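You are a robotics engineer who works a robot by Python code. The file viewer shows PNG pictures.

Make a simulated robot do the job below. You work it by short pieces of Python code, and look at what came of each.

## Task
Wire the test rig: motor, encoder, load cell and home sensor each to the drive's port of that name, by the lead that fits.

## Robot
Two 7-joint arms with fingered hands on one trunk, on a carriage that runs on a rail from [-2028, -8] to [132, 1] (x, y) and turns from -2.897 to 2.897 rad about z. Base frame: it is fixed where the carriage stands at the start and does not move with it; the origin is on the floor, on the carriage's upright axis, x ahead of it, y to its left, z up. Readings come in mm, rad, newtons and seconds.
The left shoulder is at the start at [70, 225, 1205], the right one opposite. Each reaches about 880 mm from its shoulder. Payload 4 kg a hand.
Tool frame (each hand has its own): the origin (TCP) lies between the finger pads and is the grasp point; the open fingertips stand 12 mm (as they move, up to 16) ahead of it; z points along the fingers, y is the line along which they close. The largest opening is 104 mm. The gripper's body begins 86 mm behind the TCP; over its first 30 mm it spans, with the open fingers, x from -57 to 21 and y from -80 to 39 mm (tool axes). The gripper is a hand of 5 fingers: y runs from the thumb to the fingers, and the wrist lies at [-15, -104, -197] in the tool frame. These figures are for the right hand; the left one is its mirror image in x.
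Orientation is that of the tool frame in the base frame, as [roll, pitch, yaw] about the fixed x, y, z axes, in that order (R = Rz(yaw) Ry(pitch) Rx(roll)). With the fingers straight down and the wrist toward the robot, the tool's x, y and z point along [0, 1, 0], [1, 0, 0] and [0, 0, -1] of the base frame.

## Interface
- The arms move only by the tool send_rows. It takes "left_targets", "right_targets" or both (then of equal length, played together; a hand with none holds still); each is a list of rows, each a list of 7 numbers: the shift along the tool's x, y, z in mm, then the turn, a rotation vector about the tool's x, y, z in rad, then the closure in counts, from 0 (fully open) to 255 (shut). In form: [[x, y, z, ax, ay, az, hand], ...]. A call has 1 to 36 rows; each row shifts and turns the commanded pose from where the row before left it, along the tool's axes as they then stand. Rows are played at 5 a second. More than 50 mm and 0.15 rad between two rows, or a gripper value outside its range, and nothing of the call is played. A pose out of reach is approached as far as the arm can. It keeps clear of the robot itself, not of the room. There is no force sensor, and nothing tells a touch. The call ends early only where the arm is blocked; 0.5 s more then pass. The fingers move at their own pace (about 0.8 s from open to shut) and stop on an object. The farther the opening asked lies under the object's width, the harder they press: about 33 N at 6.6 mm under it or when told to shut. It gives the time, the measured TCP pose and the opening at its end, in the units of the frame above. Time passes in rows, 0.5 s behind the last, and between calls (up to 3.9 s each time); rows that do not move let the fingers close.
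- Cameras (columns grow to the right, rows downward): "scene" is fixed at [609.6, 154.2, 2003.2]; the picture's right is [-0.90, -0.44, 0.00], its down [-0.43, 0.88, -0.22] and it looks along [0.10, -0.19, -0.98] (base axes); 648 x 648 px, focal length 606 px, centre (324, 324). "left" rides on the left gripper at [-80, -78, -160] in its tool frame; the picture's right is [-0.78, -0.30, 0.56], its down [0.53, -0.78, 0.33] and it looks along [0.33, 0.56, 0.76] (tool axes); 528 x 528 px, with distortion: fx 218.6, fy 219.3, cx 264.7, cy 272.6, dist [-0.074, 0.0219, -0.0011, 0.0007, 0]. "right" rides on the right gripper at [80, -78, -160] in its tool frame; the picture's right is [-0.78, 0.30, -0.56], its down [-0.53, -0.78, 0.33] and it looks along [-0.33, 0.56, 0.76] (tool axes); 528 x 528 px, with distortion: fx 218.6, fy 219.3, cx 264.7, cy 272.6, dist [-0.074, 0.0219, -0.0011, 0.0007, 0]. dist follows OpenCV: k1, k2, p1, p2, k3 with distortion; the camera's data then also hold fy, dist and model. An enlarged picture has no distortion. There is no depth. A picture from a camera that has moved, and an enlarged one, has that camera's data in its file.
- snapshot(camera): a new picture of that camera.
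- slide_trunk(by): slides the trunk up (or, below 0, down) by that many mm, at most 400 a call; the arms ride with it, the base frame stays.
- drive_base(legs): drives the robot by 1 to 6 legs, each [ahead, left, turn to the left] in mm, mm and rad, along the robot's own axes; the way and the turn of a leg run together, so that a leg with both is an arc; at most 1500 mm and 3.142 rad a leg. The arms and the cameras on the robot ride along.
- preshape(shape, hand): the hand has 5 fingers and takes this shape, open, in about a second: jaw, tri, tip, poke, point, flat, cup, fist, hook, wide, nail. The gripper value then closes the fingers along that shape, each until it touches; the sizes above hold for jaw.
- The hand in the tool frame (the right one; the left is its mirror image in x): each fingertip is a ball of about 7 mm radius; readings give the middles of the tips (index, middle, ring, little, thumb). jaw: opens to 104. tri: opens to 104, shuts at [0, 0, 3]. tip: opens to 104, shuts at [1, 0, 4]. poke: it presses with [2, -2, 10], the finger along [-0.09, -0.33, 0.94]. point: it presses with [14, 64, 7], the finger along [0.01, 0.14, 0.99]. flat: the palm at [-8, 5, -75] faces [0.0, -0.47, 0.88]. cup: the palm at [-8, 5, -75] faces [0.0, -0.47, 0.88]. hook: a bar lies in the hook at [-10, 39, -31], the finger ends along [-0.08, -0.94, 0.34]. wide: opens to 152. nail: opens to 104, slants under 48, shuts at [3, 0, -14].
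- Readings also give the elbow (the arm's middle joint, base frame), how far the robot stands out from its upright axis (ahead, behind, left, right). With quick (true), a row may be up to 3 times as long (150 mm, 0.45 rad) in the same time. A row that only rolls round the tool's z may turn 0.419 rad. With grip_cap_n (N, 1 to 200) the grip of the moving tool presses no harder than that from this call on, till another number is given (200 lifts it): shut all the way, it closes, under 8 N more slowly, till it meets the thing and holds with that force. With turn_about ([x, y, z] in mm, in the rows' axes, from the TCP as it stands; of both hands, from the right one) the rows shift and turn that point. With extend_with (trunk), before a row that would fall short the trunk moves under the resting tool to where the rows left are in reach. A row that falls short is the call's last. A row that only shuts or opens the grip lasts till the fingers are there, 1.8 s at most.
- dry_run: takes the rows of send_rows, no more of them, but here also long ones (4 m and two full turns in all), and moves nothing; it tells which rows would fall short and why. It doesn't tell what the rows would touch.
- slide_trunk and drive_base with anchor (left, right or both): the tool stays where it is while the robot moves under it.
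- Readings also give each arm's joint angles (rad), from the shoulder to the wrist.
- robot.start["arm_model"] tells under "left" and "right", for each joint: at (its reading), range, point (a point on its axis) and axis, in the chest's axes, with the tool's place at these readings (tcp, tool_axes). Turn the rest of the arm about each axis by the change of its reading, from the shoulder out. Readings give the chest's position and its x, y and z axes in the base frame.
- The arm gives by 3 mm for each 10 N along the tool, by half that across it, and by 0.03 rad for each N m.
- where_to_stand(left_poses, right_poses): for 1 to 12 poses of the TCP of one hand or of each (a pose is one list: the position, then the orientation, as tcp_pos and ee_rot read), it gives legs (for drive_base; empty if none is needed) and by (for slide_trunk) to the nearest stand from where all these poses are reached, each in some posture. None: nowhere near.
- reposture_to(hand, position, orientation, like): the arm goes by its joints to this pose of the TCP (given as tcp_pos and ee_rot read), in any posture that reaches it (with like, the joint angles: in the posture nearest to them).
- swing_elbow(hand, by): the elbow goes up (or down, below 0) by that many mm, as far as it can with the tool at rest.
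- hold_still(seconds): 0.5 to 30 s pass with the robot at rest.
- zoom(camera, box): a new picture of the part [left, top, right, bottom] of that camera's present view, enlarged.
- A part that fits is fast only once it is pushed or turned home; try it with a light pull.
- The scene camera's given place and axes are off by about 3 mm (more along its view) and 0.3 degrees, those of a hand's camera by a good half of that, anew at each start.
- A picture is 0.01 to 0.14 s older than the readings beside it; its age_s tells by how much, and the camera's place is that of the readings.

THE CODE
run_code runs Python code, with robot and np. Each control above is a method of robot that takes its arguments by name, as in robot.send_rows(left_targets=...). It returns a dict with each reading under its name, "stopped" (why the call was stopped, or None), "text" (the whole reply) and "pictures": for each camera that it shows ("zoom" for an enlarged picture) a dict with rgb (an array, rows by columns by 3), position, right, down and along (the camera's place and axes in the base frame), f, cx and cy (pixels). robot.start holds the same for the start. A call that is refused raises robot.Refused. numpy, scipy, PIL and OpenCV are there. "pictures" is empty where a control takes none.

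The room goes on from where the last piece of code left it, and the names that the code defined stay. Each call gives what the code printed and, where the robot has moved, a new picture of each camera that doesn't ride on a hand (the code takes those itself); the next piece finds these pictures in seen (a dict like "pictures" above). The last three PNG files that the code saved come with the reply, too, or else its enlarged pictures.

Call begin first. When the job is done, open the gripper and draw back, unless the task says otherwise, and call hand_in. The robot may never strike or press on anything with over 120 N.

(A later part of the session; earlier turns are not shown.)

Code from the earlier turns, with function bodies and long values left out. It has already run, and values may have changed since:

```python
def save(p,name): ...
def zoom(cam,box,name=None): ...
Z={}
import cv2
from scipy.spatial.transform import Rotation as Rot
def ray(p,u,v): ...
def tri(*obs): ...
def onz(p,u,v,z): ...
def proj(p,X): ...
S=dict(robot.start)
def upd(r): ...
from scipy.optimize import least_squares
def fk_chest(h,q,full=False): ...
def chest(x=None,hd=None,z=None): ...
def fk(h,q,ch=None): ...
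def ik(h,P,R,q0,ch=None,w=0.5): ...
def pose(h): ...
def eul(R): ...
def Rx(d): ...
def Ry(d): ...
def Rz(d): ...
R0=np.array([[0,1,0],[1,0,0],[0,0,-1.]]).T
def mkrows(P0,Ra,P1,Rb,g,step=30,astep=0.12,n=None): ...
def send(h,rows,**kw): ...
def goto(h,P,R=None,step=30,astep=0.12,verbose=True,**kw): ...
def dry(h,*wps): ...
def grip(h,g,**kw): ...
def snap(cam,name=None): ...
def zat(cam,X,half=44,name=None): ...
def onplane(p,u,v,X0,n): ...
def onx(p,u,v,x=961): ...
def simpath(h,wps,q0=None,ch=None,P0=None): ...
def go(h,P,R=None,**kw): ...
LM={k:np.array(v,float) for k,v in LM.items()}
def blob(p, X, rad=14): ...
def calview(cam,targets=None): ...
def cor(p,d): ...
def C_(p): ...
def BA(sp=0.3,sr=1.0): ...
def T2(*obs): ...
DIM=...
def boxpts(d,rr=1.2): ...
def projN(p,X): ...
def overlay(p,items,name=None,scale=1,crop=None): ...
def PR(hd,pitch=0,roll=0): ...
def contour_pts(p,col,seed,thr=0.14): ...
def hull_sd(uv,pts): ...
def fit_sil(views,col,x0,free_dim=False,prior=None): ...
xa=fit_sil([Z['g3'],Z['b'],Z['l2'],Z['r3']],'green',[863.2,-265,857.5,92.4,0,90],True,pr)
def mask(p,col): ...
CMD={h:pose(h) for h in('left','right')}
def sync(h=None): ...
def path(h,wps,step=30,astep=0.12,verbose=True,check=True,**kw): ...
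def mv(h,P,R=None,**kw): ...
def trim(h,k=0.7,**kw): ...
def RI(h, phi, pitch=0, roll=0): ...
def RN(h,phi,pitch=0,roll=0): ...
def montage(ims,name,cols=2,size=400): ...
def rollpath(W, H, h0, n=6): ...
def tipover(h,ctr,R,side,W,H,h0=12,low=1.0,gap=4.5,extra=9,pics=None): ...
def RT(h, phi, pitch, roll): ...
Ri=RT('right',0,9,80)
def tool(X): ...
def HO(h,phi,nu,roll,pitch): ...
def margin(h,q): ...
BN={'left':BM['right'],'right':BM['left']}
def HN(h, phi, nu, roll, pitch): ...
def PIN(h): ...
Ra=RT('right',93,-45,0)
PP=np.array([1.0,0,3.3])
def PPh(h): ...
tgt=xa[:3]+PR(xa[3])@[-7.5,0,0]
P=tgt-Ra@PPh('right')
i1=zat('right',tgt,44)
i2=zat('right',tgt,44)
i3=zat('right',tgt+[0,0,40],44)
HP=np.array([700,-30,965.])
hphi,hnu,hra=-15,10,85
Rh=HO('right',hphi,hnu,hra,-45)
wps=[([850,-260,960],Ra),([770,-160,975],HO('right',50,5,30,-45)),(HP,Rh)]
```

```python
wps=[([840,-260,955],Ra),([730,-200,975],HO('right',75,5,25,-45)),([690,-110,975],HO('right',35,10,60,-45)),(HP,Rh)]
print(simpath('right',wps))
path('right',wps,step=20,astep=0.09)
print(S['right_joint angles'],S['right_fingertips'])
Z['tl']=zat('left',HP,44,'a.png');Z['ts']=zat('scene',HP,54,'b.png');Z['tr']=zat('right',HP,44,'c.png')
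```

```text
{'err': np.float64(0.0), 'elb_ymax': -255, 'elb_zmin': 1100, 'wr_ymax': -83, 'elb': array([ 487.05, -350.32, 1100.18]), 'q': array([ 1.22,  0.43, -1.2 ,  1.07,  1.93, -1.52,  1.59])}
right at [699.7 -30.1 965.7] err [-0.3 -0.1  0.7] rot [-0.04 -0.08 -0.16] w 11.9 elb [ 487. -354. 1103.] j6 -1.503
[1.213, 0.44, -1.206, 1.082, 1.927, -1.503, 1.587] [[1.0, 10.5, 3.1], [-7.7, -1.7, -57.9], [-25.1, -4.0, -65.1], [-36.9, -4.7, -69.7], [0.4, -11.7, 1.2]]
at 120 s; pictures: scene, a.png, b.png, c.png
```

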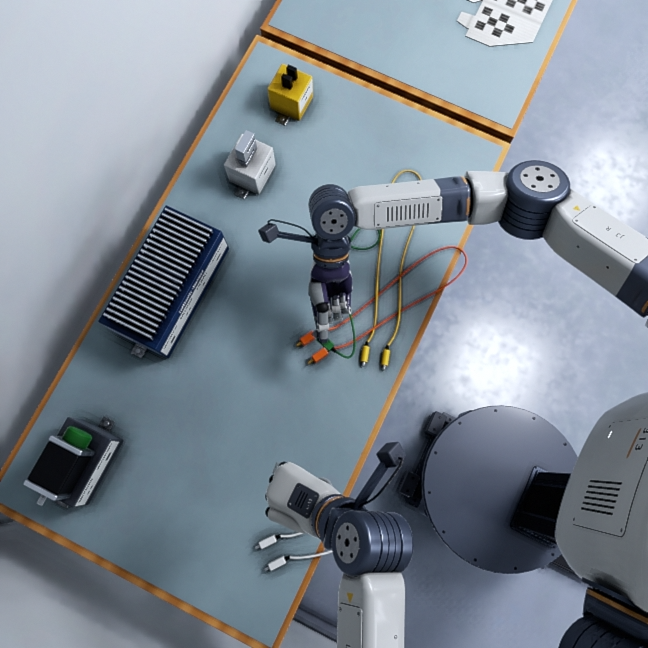

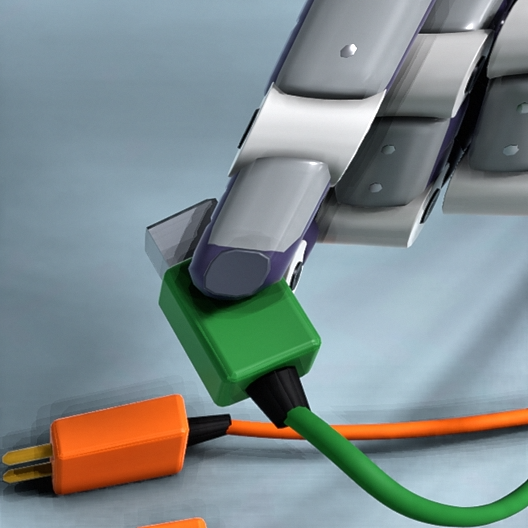

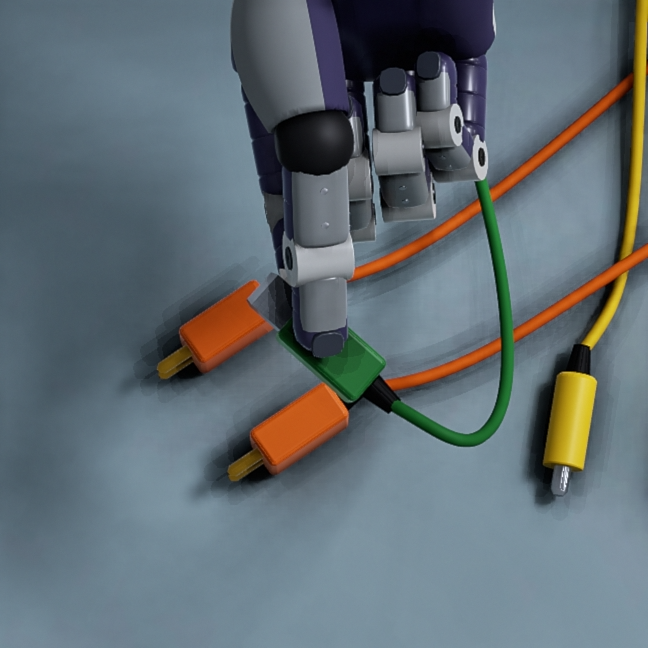

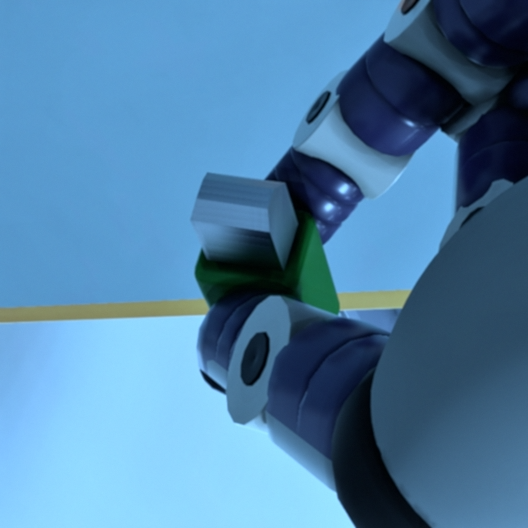

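```python
def all_contours(p,col,V,thr=0.14,pad=2.5):
    # sub-pixel-ish outline points of the colour mask near the projected model
    q=C_(p);uv=projN(q,V);sc=q['f']/((V.mean(0)-q['position'])@q['along'])
    m=(cv2.GaussianBlur(mask(p,col),(0,0),0.7)>thr).astype(np.uint8)
    m=cv2.morphologyEx(m,cv2.MORPH_CLOSE,np.ones((3,3),np.uint8))
    cs,_=cv2.findContours(m,cv2.RETR_EXTERNAL,cv2.CHAIN_APPROX_NONE)
    cs=[c[:,0,:] for c in cs if len(c)>25]
    if not cs: return None
    pts=np.vstack(cs).astype(float);pts=pts[np.abs(hull_sd(uv,pts))<pad*sc]
    if len(pts)<10: return None
    return q,pts[np.linspace(0,len(pts)-1,min(len(pts),160)).astype(int)],sc
def fitp(views,col,O0,R0_,points=(),sp=3.0,sr=6.0,pad=3.0,shift=0.0,verbose=True,zfix=None):
    d=DIM[col];B=boxpts(d);x=np.zeros(6);O0=np.array(O0,float)
    def cur(x): return O0+x[:3],R0_@Rot.from_rotvec(np.radians(x[3:])).as_matrix()
    for fs,pd in((1.0,pad),(0.4,pad*0.6),(0.2,1.0)):
        O,R=cur(x);data=[c for c in(all_contours(p,col,O+B@R.T,pad=pd) for p in views) if c is not None]
        def f(x):
            O,R=cur(x);V=O+B@R.T;r=[]
            for q,pts,sc in data:
                e=(hull_sd(projN(q,V),pts)+0.5)/sc
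                r.append(np.sign(e)*fs*np.sqrt(np.log1p((e/fs)**2))/0.3*np.sqrt(12/160))
            for p,X,uv in points:
                q=C_(p);sc=q['f']/((O-q['position'])@q['along'])
                r.append((projN(q,[O+R@np.array(X,float)])[0]-uv)/sc/0.3)
            r.append(x[:3]/sp);r.append(x[3:]/np.array(sr))
            if zfix is not None: r.append([(O[2]-zfix)/0.2])
            return np.concatenate(r)
        s=least_squares(f,x);x=s.x
    O,R=cur(x)
    if verbose: print('plug',O,'hd,pitch,roll',ang(R),'d',x,'sd',np.sqrt(np.diag(np.linalg.inv(s.jac.T@s.jac))),'n',[len(c[1]) for c in data])
    return O,R
def ang(R):
    a=Rot.from_matrix(R).as_euler('ZYX',degrees=True);return np.array([a[0],-a[1],a[2]])
def crop(p,X,mm=32):
    q=C_(p);uv=projN(q,[X])[0];sc=q['f']/((X-q['position'])@q['along']);r=int(mm*sc)
    return uv,r
def show(views,col,O,R,name,size=440,mm=30,cols=None,ctr=None,extra=()):
    ims=[]
    for p in views:
        uv,r=crop(p,O+R@[-9,0,0] if ctr is None else np.array(ctr,float),mm);k=size/(2*r)
        M=np.array([[k,0,size/2-k*uv[0]],[0,k,size/2-k*uv[1]]])
        pp=dict(p);pp['rgb']=cv2.warpAffine(np.ascontiguousarray(p['rgb']),M,(size,size),flags=cv2.INTER_CUBIC)
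        pp['f']=p['f']*k;pp['cx']=p['cx']*k+M[0,2];pp['cy']=p['cy']*k+M[1,2]
        ims.append(overlay(pp,([(O,R,DIM[col])] if O is not None else [])+list(extra)))
    montage(ims,name,cols or len(ims),size)
def inhand(h,O,R):
    P,T=pose(h);return T.T@(O-P),T.T@R
def fromhand(h,o,r):
    P,T=pose(h);return P+T@o,T@r
P2,T2_=i2['tool'];o=T2_.T@(xa[:3]-P2)+[0,-1.5,0];r=T2_.T@PR(xa[3],0,-90)
O,R=fromhand('right',o,r);print(O,ang(R))
V=[Z['tl'],Z['ts'],Z['tr']]
O,R=fitp(V,'green',O,R)
show(V,'green',O,R,'a.png')
```

```text
[705.63 -27.19 968.04] [-15.02  10.11  -5.11]
plug [706.37 -27.32 965.57] hd,pitch,roll [-17.41  16.11   1.15] d [ 0.74 -0.12 -2.47  5.71 -5.92 -2.54] sd [0.21 0.19 0.38 1.54 1.37 0.63] n [160, 160, 158]
at 120 s; pictures: a.png
```

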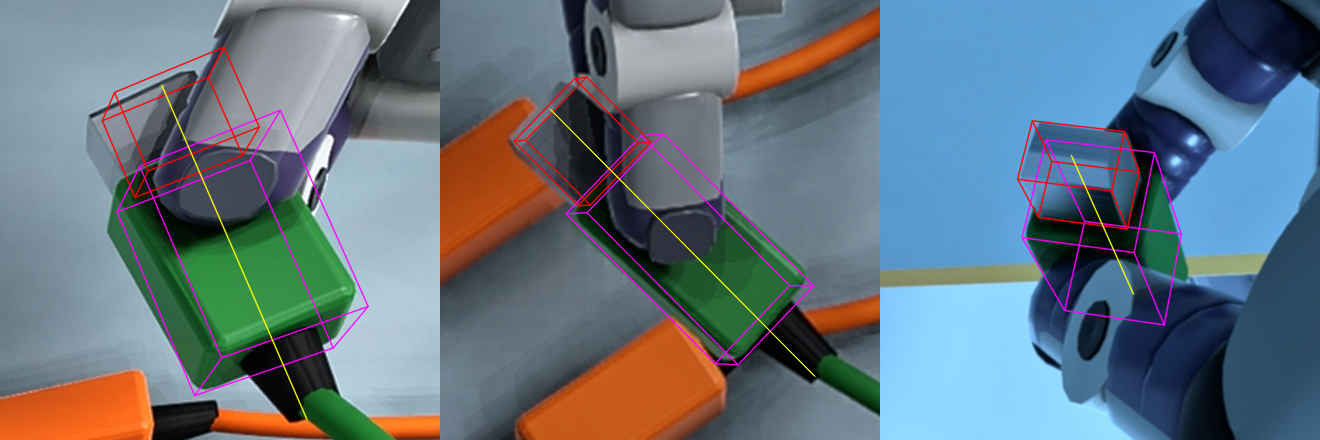

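```python
def fitp(views,col,O0,R0_,points=(),sp=3.0,sr=6.0,pad=4.0,sh=None,verbose=True,zfix=None):
    d=DIM[col];B=boxpts(d,1.5);n=len(views);x=np.zeros(6+2*n);O0=np.array(O0,float)
    sh=sh or [0.8]*n;Q=[C_(p) for p in views];SC=[q['f']/((O0-q['position'])@q['along']) for q in Q]
    def cur(x): return O0+x[:3],R0_@Rot.from_rotvec(np.radians(x[3:6])).as_matrix()
    def vw(i,x):
        p=dict(views[i]);p['cx']=p['cx']+x[6+2*i]*SC[i];p['cy']=p['cy']+x[7+2*i]*SC[i];return p
    for fs,pd in((2.0,pad),(1.0,pad*0.75),(0.4,pad*0.5),(0.2,1.0)):
        O,R=cur(x);data=[(i,all_contours(vw(i,x),col,O+B@R.T,pad=pd)) for i in range(n)];data=[(i,c[1]) for i,c in data if c is not None]
        def f(x):
            O,R=cur(x);V=O+B@R.T;r=[]
            for i,pts in data:
                e=(hull_sd(projN(Q[i],V)+x[6+2*i:8+2*i]*SC[i],pts)+0.5)/SC[i]
                s=np.where(e<0,min(fs,0.25),fs)
                r.append(np.sign(e)*s*np.sqrt(np.log1p((e/s)**2))/0.2*np.sqrt(20/160))
            for i,X,uv in points:
                r.append(((projN(Q[i],[O+R@np.array(X,float)])[0]-uv)/SC[i]+x[6+2*i:8+2*i])/0.25)
            r.append(x[:3]/sp);r.append(x[3:6]/np.array(sr));r.append(x[6:]/np.repeat(sh,2))
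            if zfix is not None: r.append([(O[2]-zfix)/0.2])
            return np.concatenate(r)
        s=least_squares(f,x);x=s.x
    O,R=cur(x)
    if verbose: print('plug',O,'hd,pitch,roll',ang(R),'d',x[:6],'shifts',x[6:],'sd',np.sqrt(np.diag(np.linalg.inv(s.jac.T@s.jac)))[:6])
    return O,R,[vw(i,x) for i in range(n)]
O,R=fromhand('right',o,r)
O,R,V2=fitp(V,'green',O,R,sh=[1,1,0.4])
show(V2,'green',O,R,'a.png')
```

```text
plug [706.29 -26.87 965.73] hd,pitch,roll [-14.22  10.22  -0.15] d [ 0.66  0.32 -2.31  5.1  -0.15  0.78] shifts [-2.38  1.   -0.22  0.27  0.49  0.02] sd [0.52 0.42 0.5  0.69 0.76 0.28]
at 120 s; pictures: a.png
```

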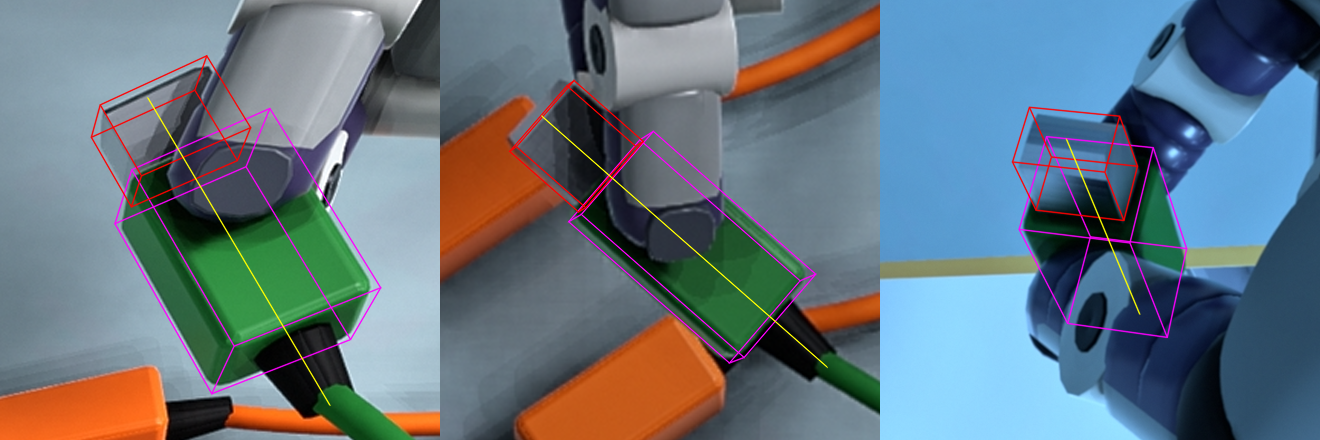

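```python
R=PR(-15.7,10.2,-1)
AH=inhand('right',O,R)
XB=-22.0
def Bpose(O,R,h='left',pitch=50,xb=XB):
    T=R@Ry(-pitch)@BN[h];return O+R@[xb,0,0]-T@PPh(h),T
Pb,Tb=Bpose(O,R)
mid=Rot.from_matrix(R0).inv()*Rot.from_matrix(Tb);Rm=R0@Rot.from_rotvec(mid.as_rotvec()*0.5).as_matrix()
wps=[([640,120,1060],Rm),(Pb-Tb[:,2]*90+[0,20,10],Tb),(Pb-Tb[:,2]*45,Tb,12)]
print(simpath('left',[w[:2] for w in wps]))
dry('left',*[w[:2] for w in wps],(Pb,Tb))
```

```text
{'err': np.float64(0.0), 'elb_ymax': 496, 'elb_zmin': 1227, 'wr_ymax': 203, 'elb': array([ 465.7 ,  425.75, 1226.97]), 'q': array([ 1.68,  0.68, -2.07,  2.13, -0.1 , -0.43,  0.47])}
19 every row is in reach
left fingertips at the last pose, as now bent (base frame): [[679.0, -44.0, 961.0], [648.0, -6.0, 993.0], [650.0, -4.0, 1011.0], [650.0, -2.0, 1024.0], [691.0, 2.0, 960.0]]
at 120 s; pictures: scene
```

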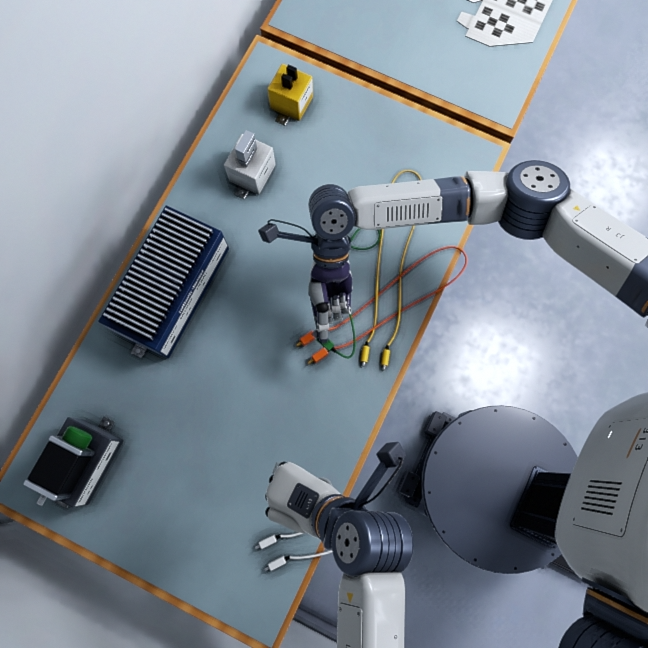

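```python
sync('left')
path('left',wps[:1],step=25,astep=0.1)
path('left',wps[1:],step=25,astep=0.1)
trim('left');print(S['left_joint angles'])
V=[zat('left',O,44),zat('scene',O,54),zat('right',O,44)]
O,R,V2=fitp(V,'green',*fromhand('right',*AH),sh=[0.7,1,0.4],sp=1.5,sr=3)
show(V2,'green',O,R,'a.png',mm=45)
save(snap('left'),'l.png')
```

```text
left at [ 640.5  119.8 1058.1] err [ 0.5 -0.2 -1.9] rot [ 0.28  0.31 -0.4 ] w 31.2 elb [ 399.  489. 1273.] j6 -0.885
left at [646.2 -11.1 986.3] err [ 0.47 -1.83 -0.4 ] rot [ 0.09 -0.11 -0.2 ] w 31.2 elb [ 465.  423. 1220.] j6 -0.426
left at [645.6  -9.2 985.4] err [-0.13  0.07 -1.3 ] rot [ 0.02 -0.27 -0.07] w 31.2 elb [ 463.  426. 1223.] j6 -0.422
[1.676, 0.688, -2.065, 2.128, -0.093, -0.422, 0.454]
plug [706.17 -26.29 965.83] hd,pitch,roll [-13.93   9.95  -1.4 ] d [ 0.09  0.45  0.41 -0.02  0.26  1.45] shifts [ 0.53  1.71 -0.13  0.01  0.6   0.18] sd [0.47 0.41 0.43 0.69 0.53 0.31]
at 128 s; pictures: scene, a.png, l.png
```

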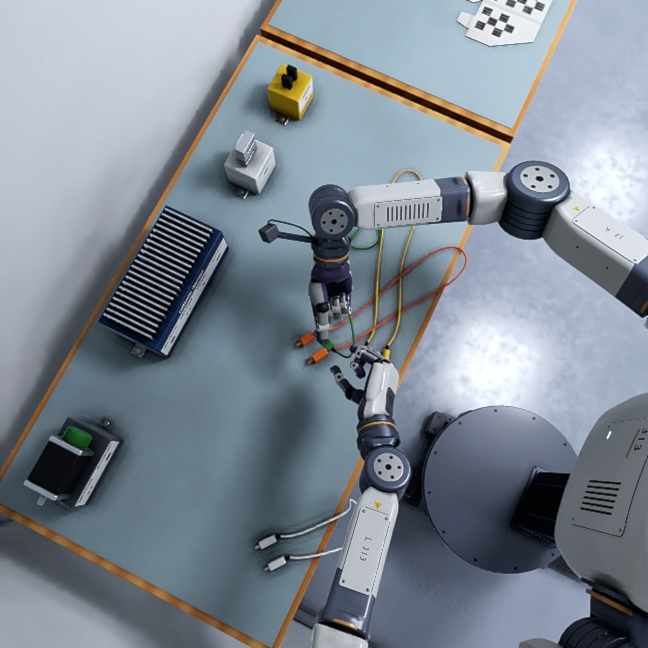

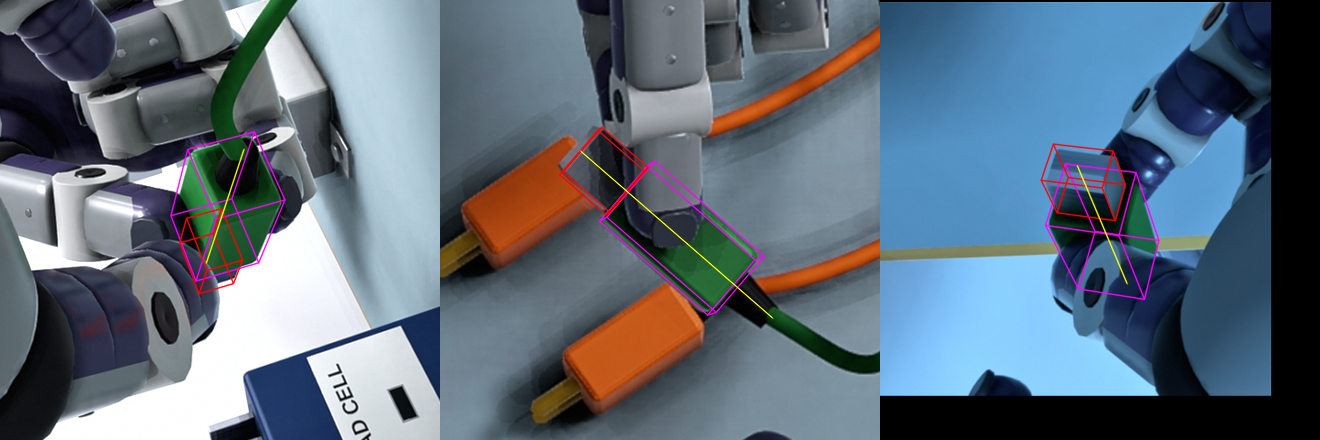

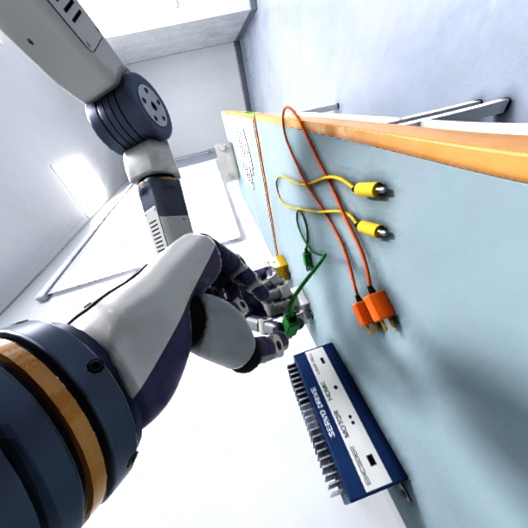

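```python
R=PR(-15.2,10,-1)
Pb,Tb=Bpose(O,R)
Pb=Pb+R@[0,0.7,0]
mv('left',Pb-Tb[:,2]*14,Tb,step=8)
mv('left',Pb,Tb,step=4)
print(S['right_tcp_pos'])
V=[zat('left',O,44),zat('scene',O,54),zat('right',O,44)]
show(V,'green',O,R,'a.png',mm=36)
```

```text
left at [670.5 -15.  968.6] err [-1.02  0.93 -2.92] rot [ 0.13  0.08 -0.24] w 31.2 elb [ 473.  416. 1215.] j6 -0.372
left at [681.8 -18.5 962.8] err [-1.38  0.76 -1.72] rot [ 0.22  0.06 -0.26] w 31.2 elb [ 478.  409. 1202.] j6 -0.349
[699.6, -30.1, 965.3]
at 130 s; pictures: scene, a.png
```

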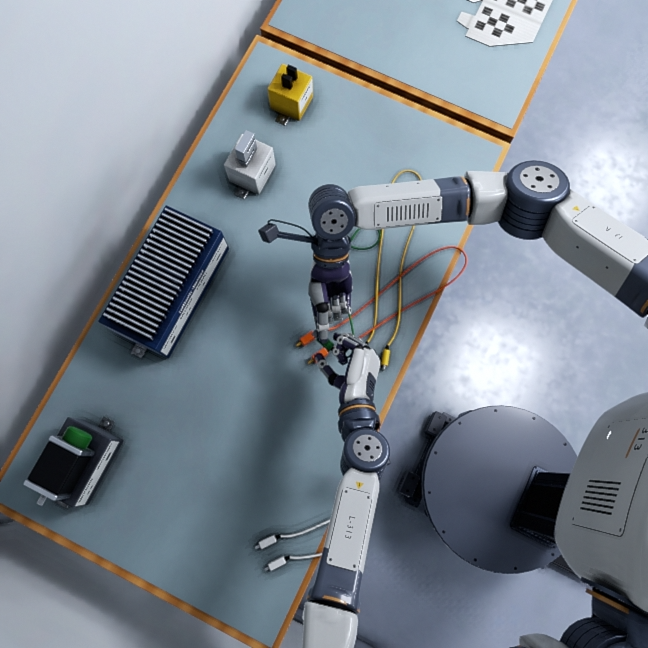

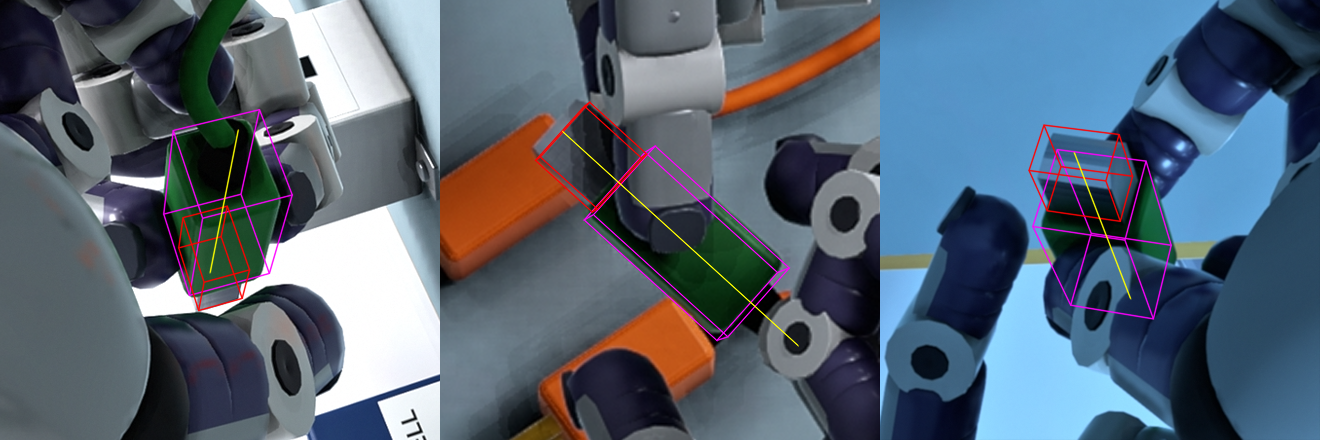

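```python
trim('left',1.0)
mv('left',Pb+[0,0,0.5],Tb)
grip('left',212);grip('left',255)
print(S['right_fingertips'],S['right_tcp_pos'],S['left_tcp_pos'])
grip('right',180)
V=[zat('left',O,44),zat('scene',O,54),zat('right',O,44)]
show(V,'green',O,R,'a.png',mm=36)
print(S['left_fingertips'],S['left_width'],S['left_tcp_pos'])
```

```text
left at [684.1 -20.3 964.1] err [ 0.92 -1.04 -0.42] rot [0.3  0.04 0.29] w 31.2 elb [ 480.  408. 1205.] j6 -0.356
left at [684.4 -20.  964.1] err [ 1.22 -0.74 -0.92] rot [0.19 0.07 0.26] w 31.2 elb [ 476.  408. 1206.] j6 -0.356
left width 16.4 [[-0.4, 16.3, 3.6], [9.4, -3.9, -47.3], [25.5, -7.2, -55.4], [36.0, -7.9, -62.4], [-0.1, -15.7, 3.1]]
left width 8.0 [[0.2, 14.0, 3.8], [7.4, -1.9, -51.8], [24.7, -7.1, -61.1], [36.3, -7.1, -66.3], [0.2, -10.4, 2.1]]
[[1.0, 10.5, 3.1], [-7.7, -1.7, -57.9], [-25.1, -4.0, -65.1], [-36.9, -4.7, -69.7], [0.5, -11.5, 1.4]] [699.5, -30.1, 965.4] [684.5, -19.8, 964.0]
right width 30.9 [[0.4, 22.1, 4.2], [-8.5, -4.3, -48.7], [-25.4, -8.2, -57.2], [-36.8, -7.5, -63.0], [-0.4, -24.1, 2.8]]
[[-0.3, 14.9, 3.7], [8.6, -2.1, -58.0], [24.9, -3.5, -66.5], [36.6, -6.8, -70.3], [-0.7, -8.8, 2.2]] 8.4 [684.4, -19.9, 964.0]
at 135 s; pictures: scene, a.png
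```

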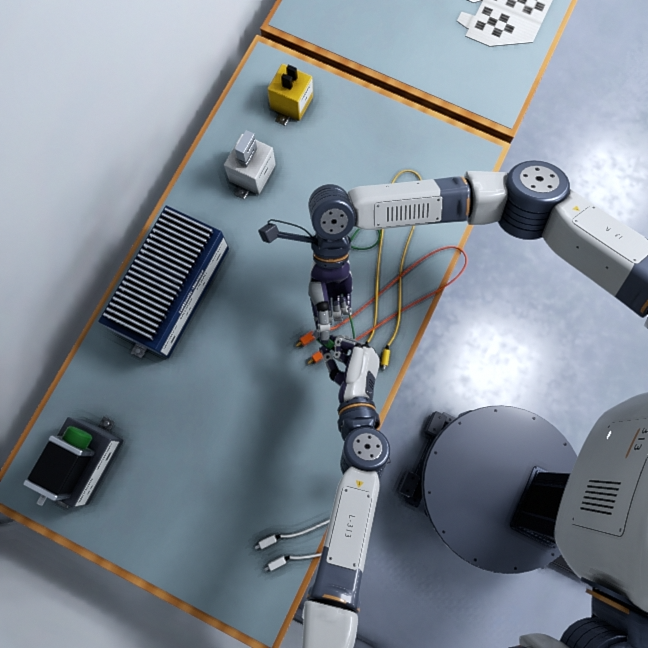

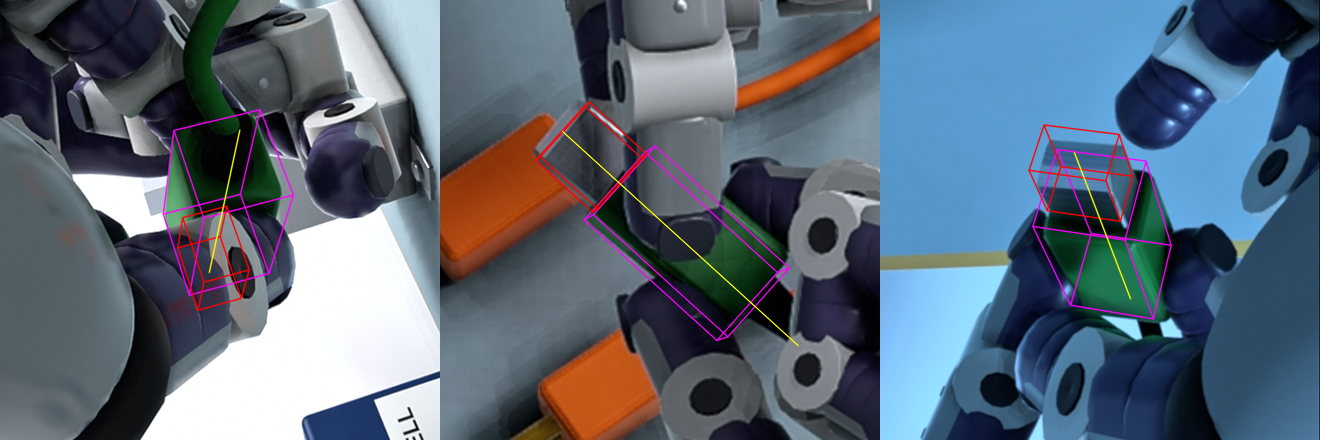

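```python
BH=inhand('left',O+R@[0,-1.5,0],R)
P,T=CMD['right']
path('right',[(P-T[:,2]*25,T,6),(P-T[:,2]*70+[0,0,10],T,15)])
V=[zat('left',O,44),zat('scene',O,54),zat('right',O,44)]
O,R,V2=fitp(V,'green',*fromhand('left',*BH),sh=[0.4,1,0.8],sp=2,sr=4)
show(V2,'green',O,R,'a.png',mm=30)
BH=inhand('left',O,R);print(BH[0],ang(Ry(-50)@BN['left']@BH[1]))
Robs=Rz(30)@R0
path('right',[([720,-190,1010],HO('right',35,10,60,-30)),([790,-200,990],Robs)],step=25,astep=0.1)
```

```text
right at [734.  -89.4 988.8] err [0.4  0.65 0.96] rot [-0.09 -0.11  0.01] w 30.9 elb [ 496. -352. 1120.] j6 -1.653
plug [707.23 -26.52 966.45] hd,pitch,roll [-11.53   9.8    1.02] d [1.56 1.12 0.59 2.76 0.2  3.62] shifts [ 0.13  0.24  0.97 -0.05  0.35  0.11] sd [0.59 0.57 0.38 0.8  0.47 0.52]
[14.1   0.55 19.44] [ 3.39 -0.02  2.44]
right at [ 790.  -200.1  990.5] err [ 0.  -0.1  0.5] rot [ 0.02 -0.49  0.09] w 30.9 elb [ 442. -448. 1160.] j6 -1.021
at 142 s; pictures: scene, a.png
```

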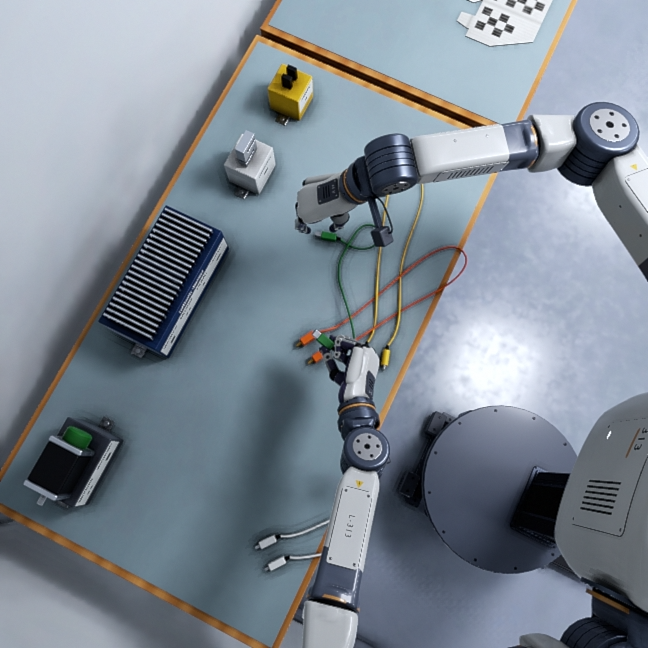

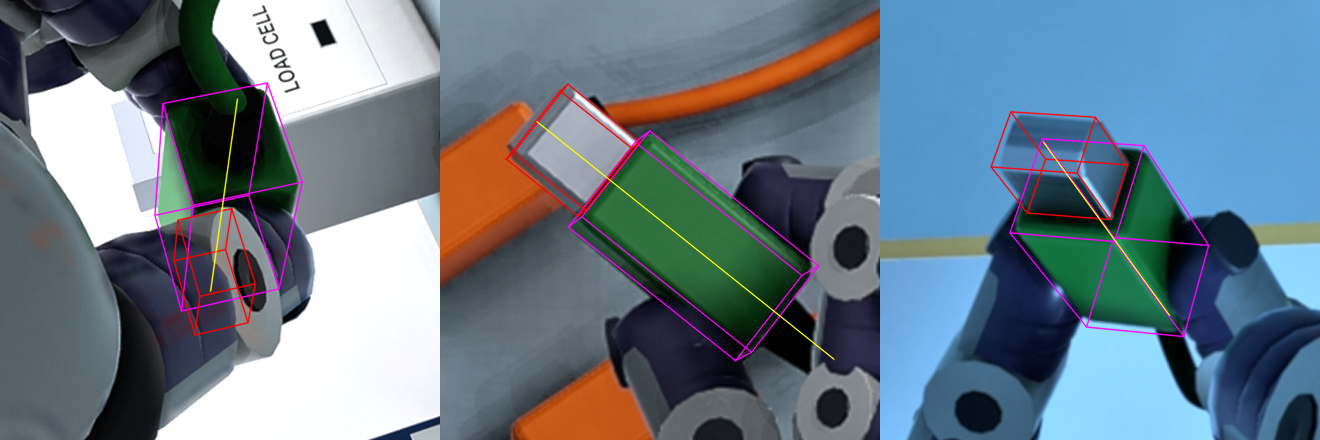

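```python
def tool_for(h,H,O,R):
    T=R@H[1].T;return np.array(O,float)-T@H[0],T
BH=(BH[0],Ry(-50)@BN['left']);BH=(BH[0],BH[1].T@PR(1.5,0,1.5))
port=LM['d_enc'].copy()
I3=np.eye(3)
path('right',[([850,-210,990],Robs)])
wps=[tool_for('left',BH,[840,0,960],PR(-10,5)),tool_for('left',BH,[890,84,930],I3),tool_for('left',BH,port+[-24.5,0,0],I3)+(8,)]
print(simpath('left',[w[:2] for w in wps]))
path('left',wps,step=20,astep=0.08);trim('left');print(S['left_joint angles'],S['left_fingertips'])
path('right',[([870,-165,925],Robs)],step=15)
O,R=fromhand('left',*BH)
V=[zat('left',O,44),zat('scene',O,54),zat('right',O,44)]
show(V,'green',O,R,'a.png',mm=40,ctr=O+[3,0,0])
save(snap('right'),'r.png')
```

```text
right at [ 850.6 -208.8  989.7] err [ 0.6  1.2 -0.3] rot [ 0.18 -0.2   0.09] w 30.9 elb [ 474. -403. 1160.] j6 -1.023
{'err': np.float64(0.0), 'elb_ymax': 398, 'elb_zmin': 1171, 'wr_ymax': 197, 'elb': array([ 513.75,  327.61, 1170.57]), 'q': array([ 1.5 ,  0.36, -2.1 ,  0.95,  0.07,  0.24,  0.57])}
left at [908.   86.4 891.4] err [ 0.23  0.67 -0.23] rot [-0.07  0.23 -0.03] w 9.3 elb [ 513.  327. 1171.] j6 0.251
left at [908.   86.6 891.7] err [0.23 0.87 0.07] rot [-0.07  0.23 -0.03] w 9.3 elb [ 512.  326. 1173.] j6 0.251
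[1.503, 0.349, -2.115, 0.937, 0.105, 0.251, 0.555] [[-1.0, 13.7, 4.3], [8.6, -2.1, -58.0], [24.9, -3.5, -66.5], [36.6, -6.8, -70.3], [-0.7, -8.8, 2.2]]
right at [ 870.1 -166.4  926.5] err [ 0.1 -1.4  1.5] rot [-0.07 -0.34 -0.08] w 30.9 elb [ 491. -360. 1134.] j6 -0.901
at 150 s; pictures: scene, a.png, r.png
```

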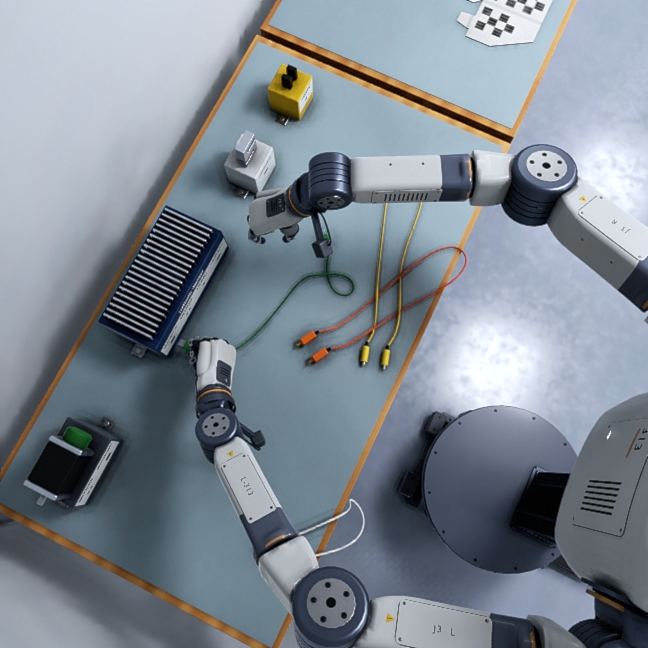

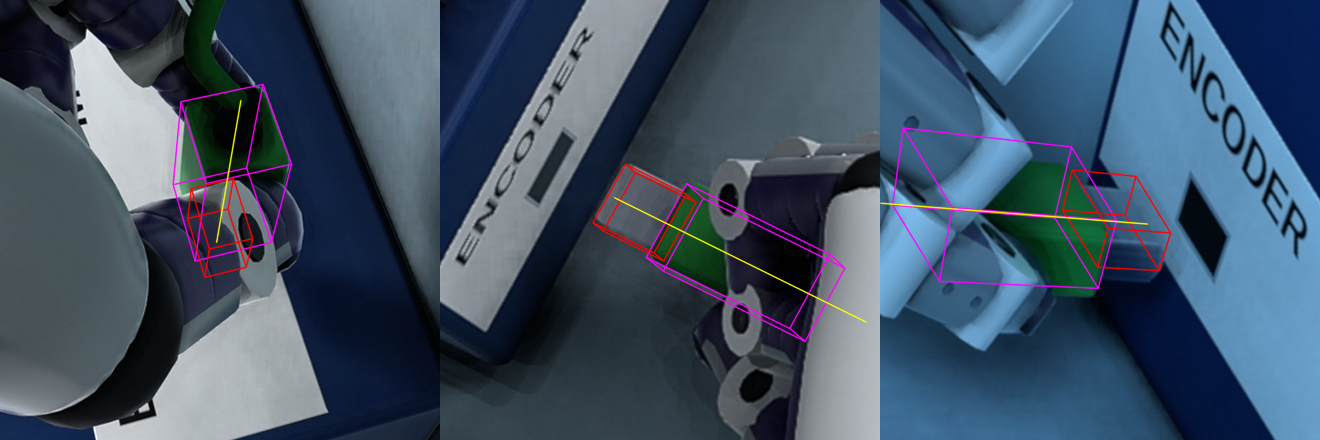

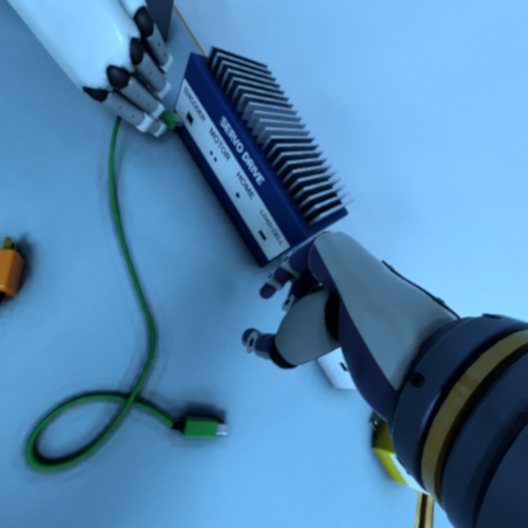

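```python
def portuv(p,X,rad=9):
    q=C_(p);uv=projN(q,[X])[0];sc=q['f']/((X-q['position'])@q['along']);r=int(rad*sc)+3
    x0,y0=max(0,int(uv[0])-r),max(0,int(uv[1])-r)
    g=cv2.GaussianBlur(p['rgb'][y0:int(uv[1])+r,x0:int(uv[0])+r].astype(float).mean(2),(0,0),0.6)
    yy,xx=np.mgrid[:g.shape[0],:g.shape[1]];near=np.hypot(xx+x0-uv[0],yy+y0-uv[1])<3.5*sc
    lo=g[near].min();hi=np.percentile(g,70)
    n,lab,st,cen=cv2.connectedComponentsWithStats((g<lo+(hi-lo)*0.45).astype(np.uint8))
    i=lab[np.unravel_index(np.argmin(np.where(near,g,1e9)),g.shape)]
    return cen[i]+[x0,y0],uv,sc,st[i]
def reg(p,Xs):
    d=[]
    for X in Xs:
        b,uv,sc,st=portuv(p,np.array(X,float));d.append(b-uv);print(' reg',p['cam'],(b-uv)/sc,'mm; area mm2',round(st[4]/sc/sc,1))
    d=np.mean(d,0);p=dict(p);p['cx']+=d[0];p['cy']+=d[1];return p
PD={'green':dict(L=0.01,W=12.4,H=8.4,tl=0.01,tw=12.4,th=8.4)}
Vr=[V[0],reg(V[1],[port]),reg(V[2],[port])]
O,R,V2=fitp(Vr,'green',*fromhand('left',*BH),sh=[0.5,0.1,0.1],sp=2,sr=2)
show(V2[1:],'green',O,R,'a.png',size=640,mm=23,ctr=O+[9,0,0],extra=[(port,I3,PD['green'])])
show(V2[1:],'green',None,None,'b.png',size=640,mm=23,ctr=O+[9,0,0])
print('tip-port',O+R@[12.5,0,0]-port)
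```

```text
reg scene [-0.19 -0.08] mm; area mm2 35.7
 reg right [-0.92  0.53] mm; area mm2 83.3
plug [931.62  83.55 887.86] hd,pitch,roll [ 0.69 -0.37  1.41] d [ 0.58 -0.66 -1.47  1.18  0.61  0.64] shifts [-0.55  0.35 -0.    0.02 -0.    0.03] sd [0.12 0.15 0.17 0.75 0.43 0.72]
tip-port [-12.08  -0.81  -2.19]
at 150 s; pictures: a.png, b.png
```

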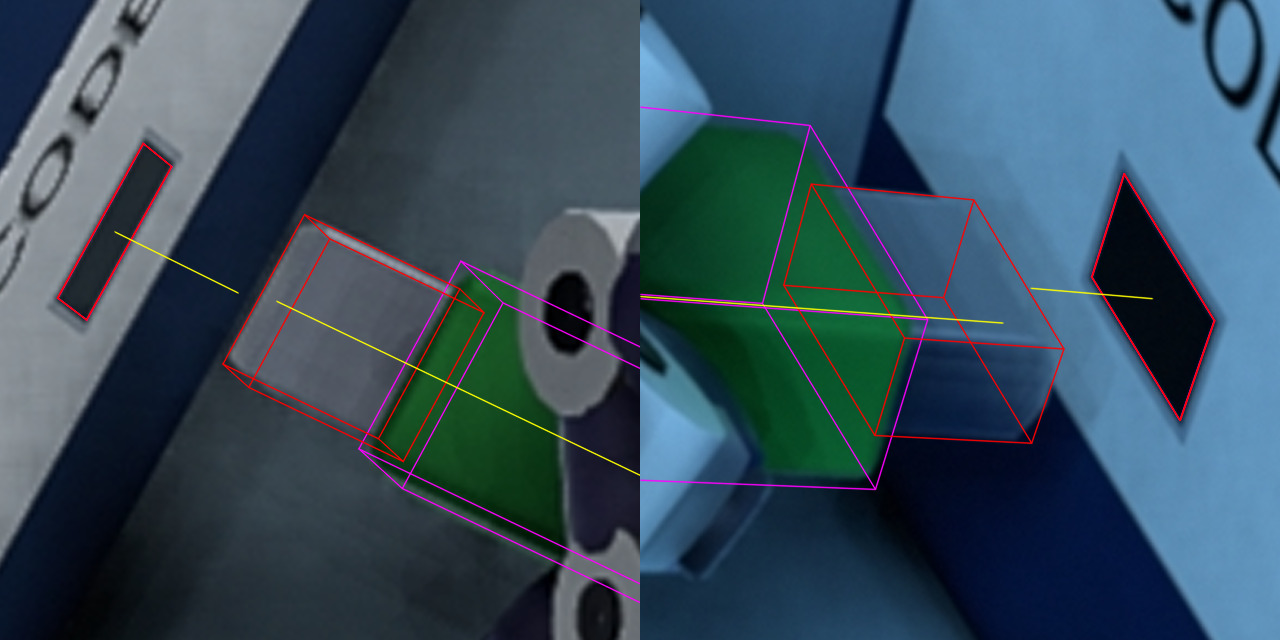

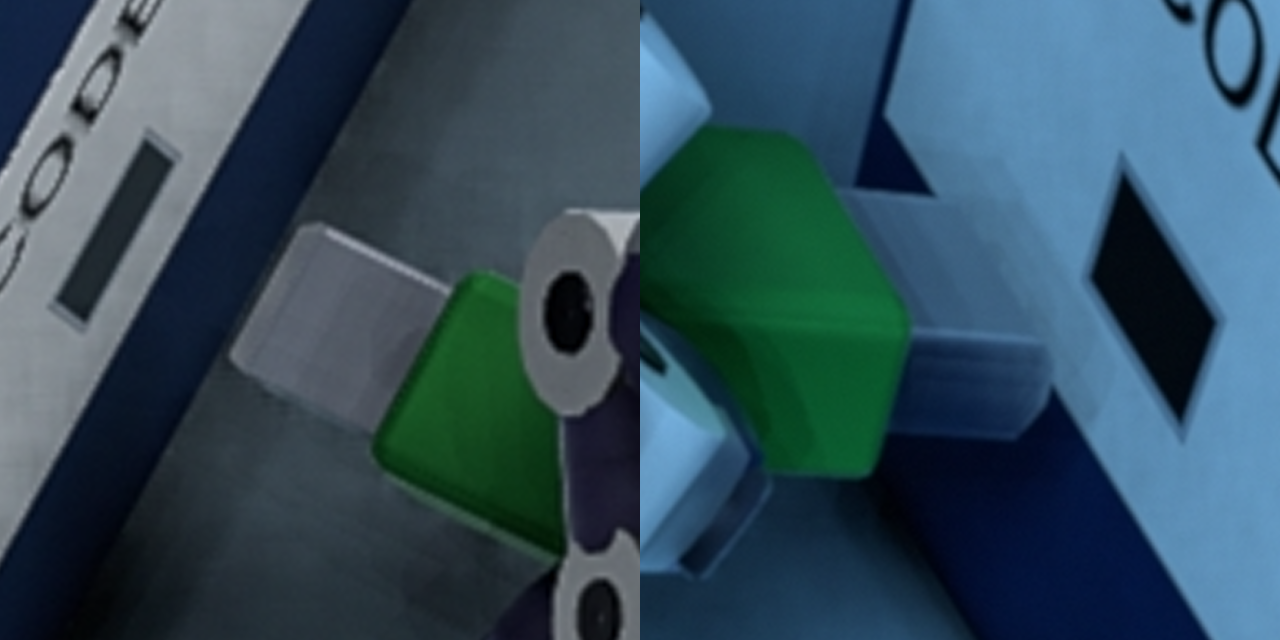

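```python
def nudge(h,d,dR=None,about=None,step=2,**kw):
    P,T=CMD[h];P=P.copy()
    if dR is not None: P=about+dR@(P-about);T=dR@T
    return path(h,[(P+np.array(d,float),T,step)],check=False,**kw)
def look(h,obs,col,ports,H,name='a.png',mm=23,sh=(0.6,0.1,0.1),guess=None,sr=1.5,pd=None):
    O,R=fromhand(h,*H) if guess is None else guess
    V=[zat(h,O,44),zat('scene',O,54),zat(obs,O,44)]
    pc=np.mean(ports,0)
    Vr=[V[0],reg(V[1],ports),reg(V[2],ports)]
    O,R,V2=fitp(Vr,col,O,R,sh=list(sh),sp=1.5,sr=sr,pad=3)
    show(V2[1:],col,O,R,name,size=560,mm=mm,ctr=O+[6,0,0],extra=[(pc,I3,pd or PD[col])])
    print('tip-port',O+R@[DIM[col]['tl'],0,0]-pc,'face gap',pc[0]-O[0],'in hand',inhand(h,O,R)[0]);return O,R,V2
BH=inhand('left',O,R)
nudge('left',[9,0.9,2.1],PR(-0.4,0,-1.0),O+R@[12.5,0,0])
O,R,V2=look('left','right','green',[port],BH)
```

```text
left at [915.7  87.7 892.2] err [-1.08  0.75 -1.49] rot [-0.02 -0.19 -0.02] w 9.9 elb [ 515.  320. 1162.] j6 0.304
 reg scene [0.21 2.62] mm; area mm2 62.4
 reg right [-0.48  0.17] mm; area mm2 63.3
plug [941.65  82.37 891.07] hd,pitch,roll [-0.76  0.15 -0.57] d [ 1.45 -3.21  1.89 -0.72 -0.57 -0.98] shifts [ 1.81  0.83  0.05 -0.08  0.   -0.06] sd [0.15 0.16 0.19 0.77 0.43 0.78]
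tip-port [-2.05 -2.3   1.13] face gap 14.5489843902443 in hand [15.68  4.39 20.93]
at 151 s; pictures: scene, a.png
```

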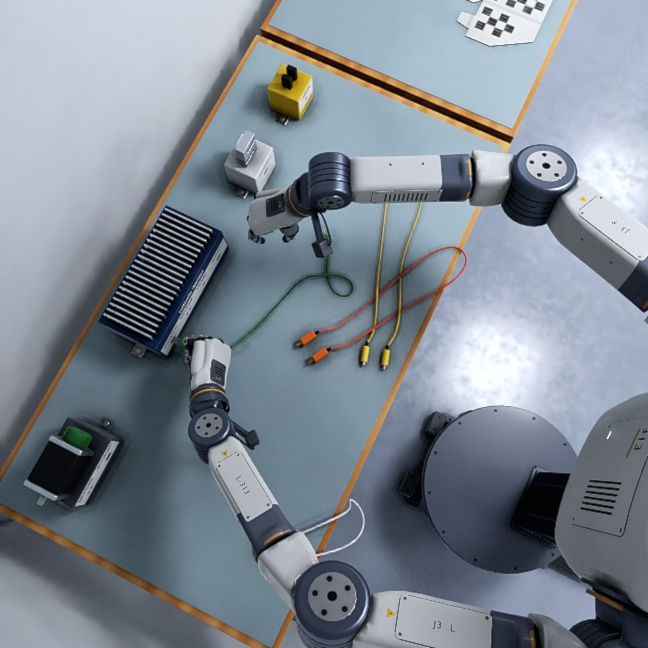

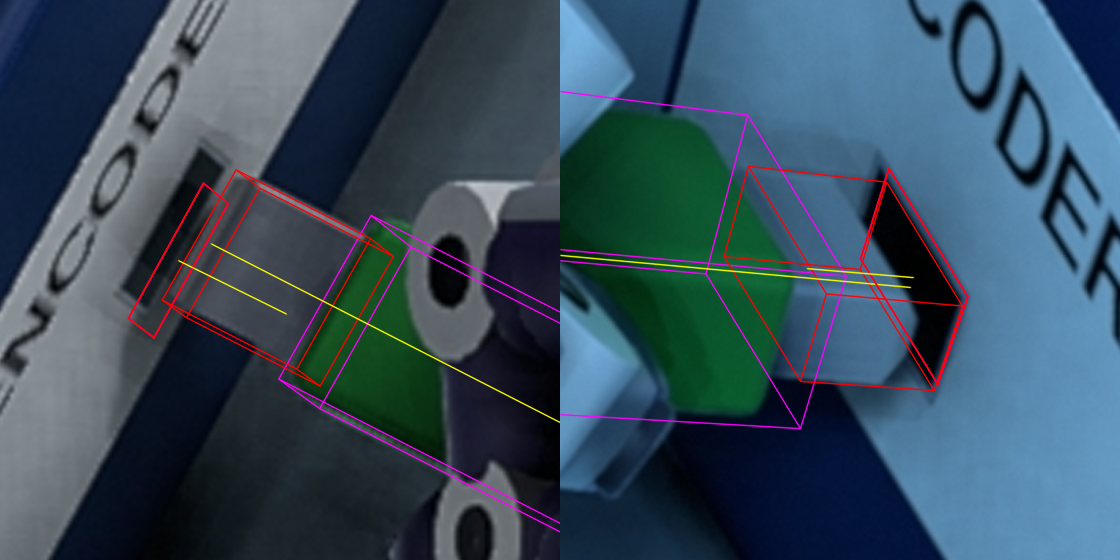

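```python
def regrab(ref,pc,track=True):
    # new zoom with the same box as ref (already registered); uses ref's camera data plus the label's image shift
    p=zoom(ref['cam'],ref['box']);q=dict(ref);q['rgb']=p['rgb']
    if track and ref['cam']!='scene':
        uv=projN(C_(ref),[pc+[0,0,15]])[0];r=26;s=10
        x0,y0=int(uv[0])-r,int(uv[1])-r
        a=ref['rgb'].astype(np.float32).mean(2);b=p['rgb'].astype(np.float32).mean(2)
        t=a[y0:y0+2*r,x0:x0+2*r];w=b[y0-s:y0+2*r+s,x0-s:x0+2*r+s]
        m=cv2.matchTemplate(w,t,cv2.TM_CCOEFF_NORMED);j,i=np.unravel_index(m.argmax(),m.shape)
        d=np.array([i-s,j-s],float)
        if 0<i<2*s and 0<j<2*s:
            d+=[(m[j,i-1]-m[j,i+1])/(2*(m[j,i-1]-2*m[j,i]+m[j,i+1])),(m[j-1,i]-m[j+1,i])/(2*(m[j-1,i]-2*m[j,i]+m[j+1,i]))]
        print(' drift px',d,'score',round(float(m.max()),3))
        if m.max()>0.7: q['cx']+=d[0];q['cy']+=d[1]
    return q
def zat(cam,X,half=44,name=None):
    p=snap(cam);u,v=proj(p,X);W=p['rgb'].shape[0]
    u=int(round(np.clip(u,half,W-half)));v=int(round(np.clip(v,half,W-half)))
    box=[u-half,v-half,u+half,v+half];z=zoom(cam,box,name);z['box']=box
    if cam!='scene': z['tool']=pose(cam)
    z['cam']=cam
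    return z
# recover the boxes of the clean views
for p0 in Vr[1:]:
    base=snap(p0['cam']);k=p0['f']/base['f'];half=54 if p0['cam']=='scene' else 44
    l=base['cx']-p0['cx']/k;t=base['cy']-p0['cy']/k;print(p0['cam'],k,l,t)
```

```text
scene 5.999999999999999 132.09978263916713 292.04340321851214
right 5.406678865507777 116.89645165428507 61.008149240436296
at 151 s; pictures: none, as the robot has not moved
```

```python
def reg(p,Xs):
    d=[]
    for X in Xs:
        b,uv,sc,st=portuv(p,np.array(X,float));d.append(b-uv);print(' reg',p['cam'],(b-uv)/sc,'mm; area mm2',round(st[4]/sc/sc,1))
    d=np.mean(d,0);p=dict(p);p['cx']+=d[0];p['cy']+=d[1];p['off']=d/p['f'];return p
def regrab(ref,X,pc,track=True):
    p=zat(ref['cam'],X,54 if ref['cam']=='scene' else 44);q=dict(p)
    for k in('position','right','down','along'): q[k]=ref[k]
    q['cx']+=ref['off'][0]*p['f'];q['cy']+=ref['off'][1]*p['f']
    if track and ref['cam']!='scene':
        k=q['f']/ref['f'];M=np.array([[k,0,q['cx']-k*ref['cx']],[0,k,q['cy']-k*ref['cy']]])
        a=cv2.warpAffine(ref['rgb'].astype(np.float32).mean(2),M,p['rgb'].shape[:2]);b=p['rgb'].astype(np.float32).mean(2)
        uv=projN(C_(q),[pc+[0,0,16]])[0];r=26;s=12;x0,y0=int(uv[0])-r,int(uv[1])-r
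        t=a[y0:y0+2*r,x0:x0+2*r];w=b[y0-s:y0+2*r+s,x0-s:x0+2*r+s]
        m=cv2.matchTemplate(w,t,cv2.TM_CCOEFF_NORMED);j,i=np.unravel_index(m.argmax(),m.shape)
        d=np.array([i-s,j-s],float)
        if 0<i<2*s and 0<j<2*s:
            d+=[(m[j,i-1]-m[j,i+1])/(2*(m[j,i-1]-2*m[j,i]+m[j,i+1])),(m[j-1,i]-m[j+1,i])/(2*(m[j-1,i]-2*m[j,i]+m[j+1,i]))]
        print(' drift px',d,'score',round(float(m.max()),3))
        if m.max()>0.7: q['cx']+=d[0];q['cy']+=d[1]
    return q
REF=[reg(V[1],[port]),reg(V[2],[port])]
def look(h,col,pc,H,name='a.png',mm=23,sh=(0.6,0.1,0.1),guess=None,sr=1.5,pd=None,sp=1.5):
    O,R=fromhand(h,*H) if guess is None else guess
    Vr=[zat(h,O,44)]+[regrab(r,O,pc) for r in REF]
    O,R,V2=fitp(Vr,col,O,R,sh=list(sh)[:len(Vr)],sp=sp,sr=sr,pad=3)
    show(V2[1:],col,O,R,name,size=560,mm=mm,ctr=O+[6,0,0],extra=[(pc,I3,pd or PD[col])])
    print('tip-port',O+R@[DIM[col]['tl'],0,0]-pc,'face gap',round(pc[0]-O[0],2),'in hand',inhand(h,O,R)[0]);return O,R,V2
O,R,V2=look('left','green',port,BH)
```

```text
reg scene [-0.19 -0.08] mm; area mm2 35.7
 reg right [-0.92  0.53] mm; area mm2 83.3
 drift px [-0.76 -0.28] score 0.984
plug [940.44  84.31 889.41] hd,pitch,roll [ 0.32 -0.26  0.2 ] d [ 0.23 -1.27  0.22  0.04 -0.17  0.11] shifts [-0.26  0.58  0.01 -0.   -0.    0.01] sd [0.13 0.15 0.17 0.7  0.42 0.72]
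tip-port [-3.26 -0.13 -0.62] face gap 15.76 in hand [13.65  2.43 20.95]
at 151 s; pictures: a.png
```

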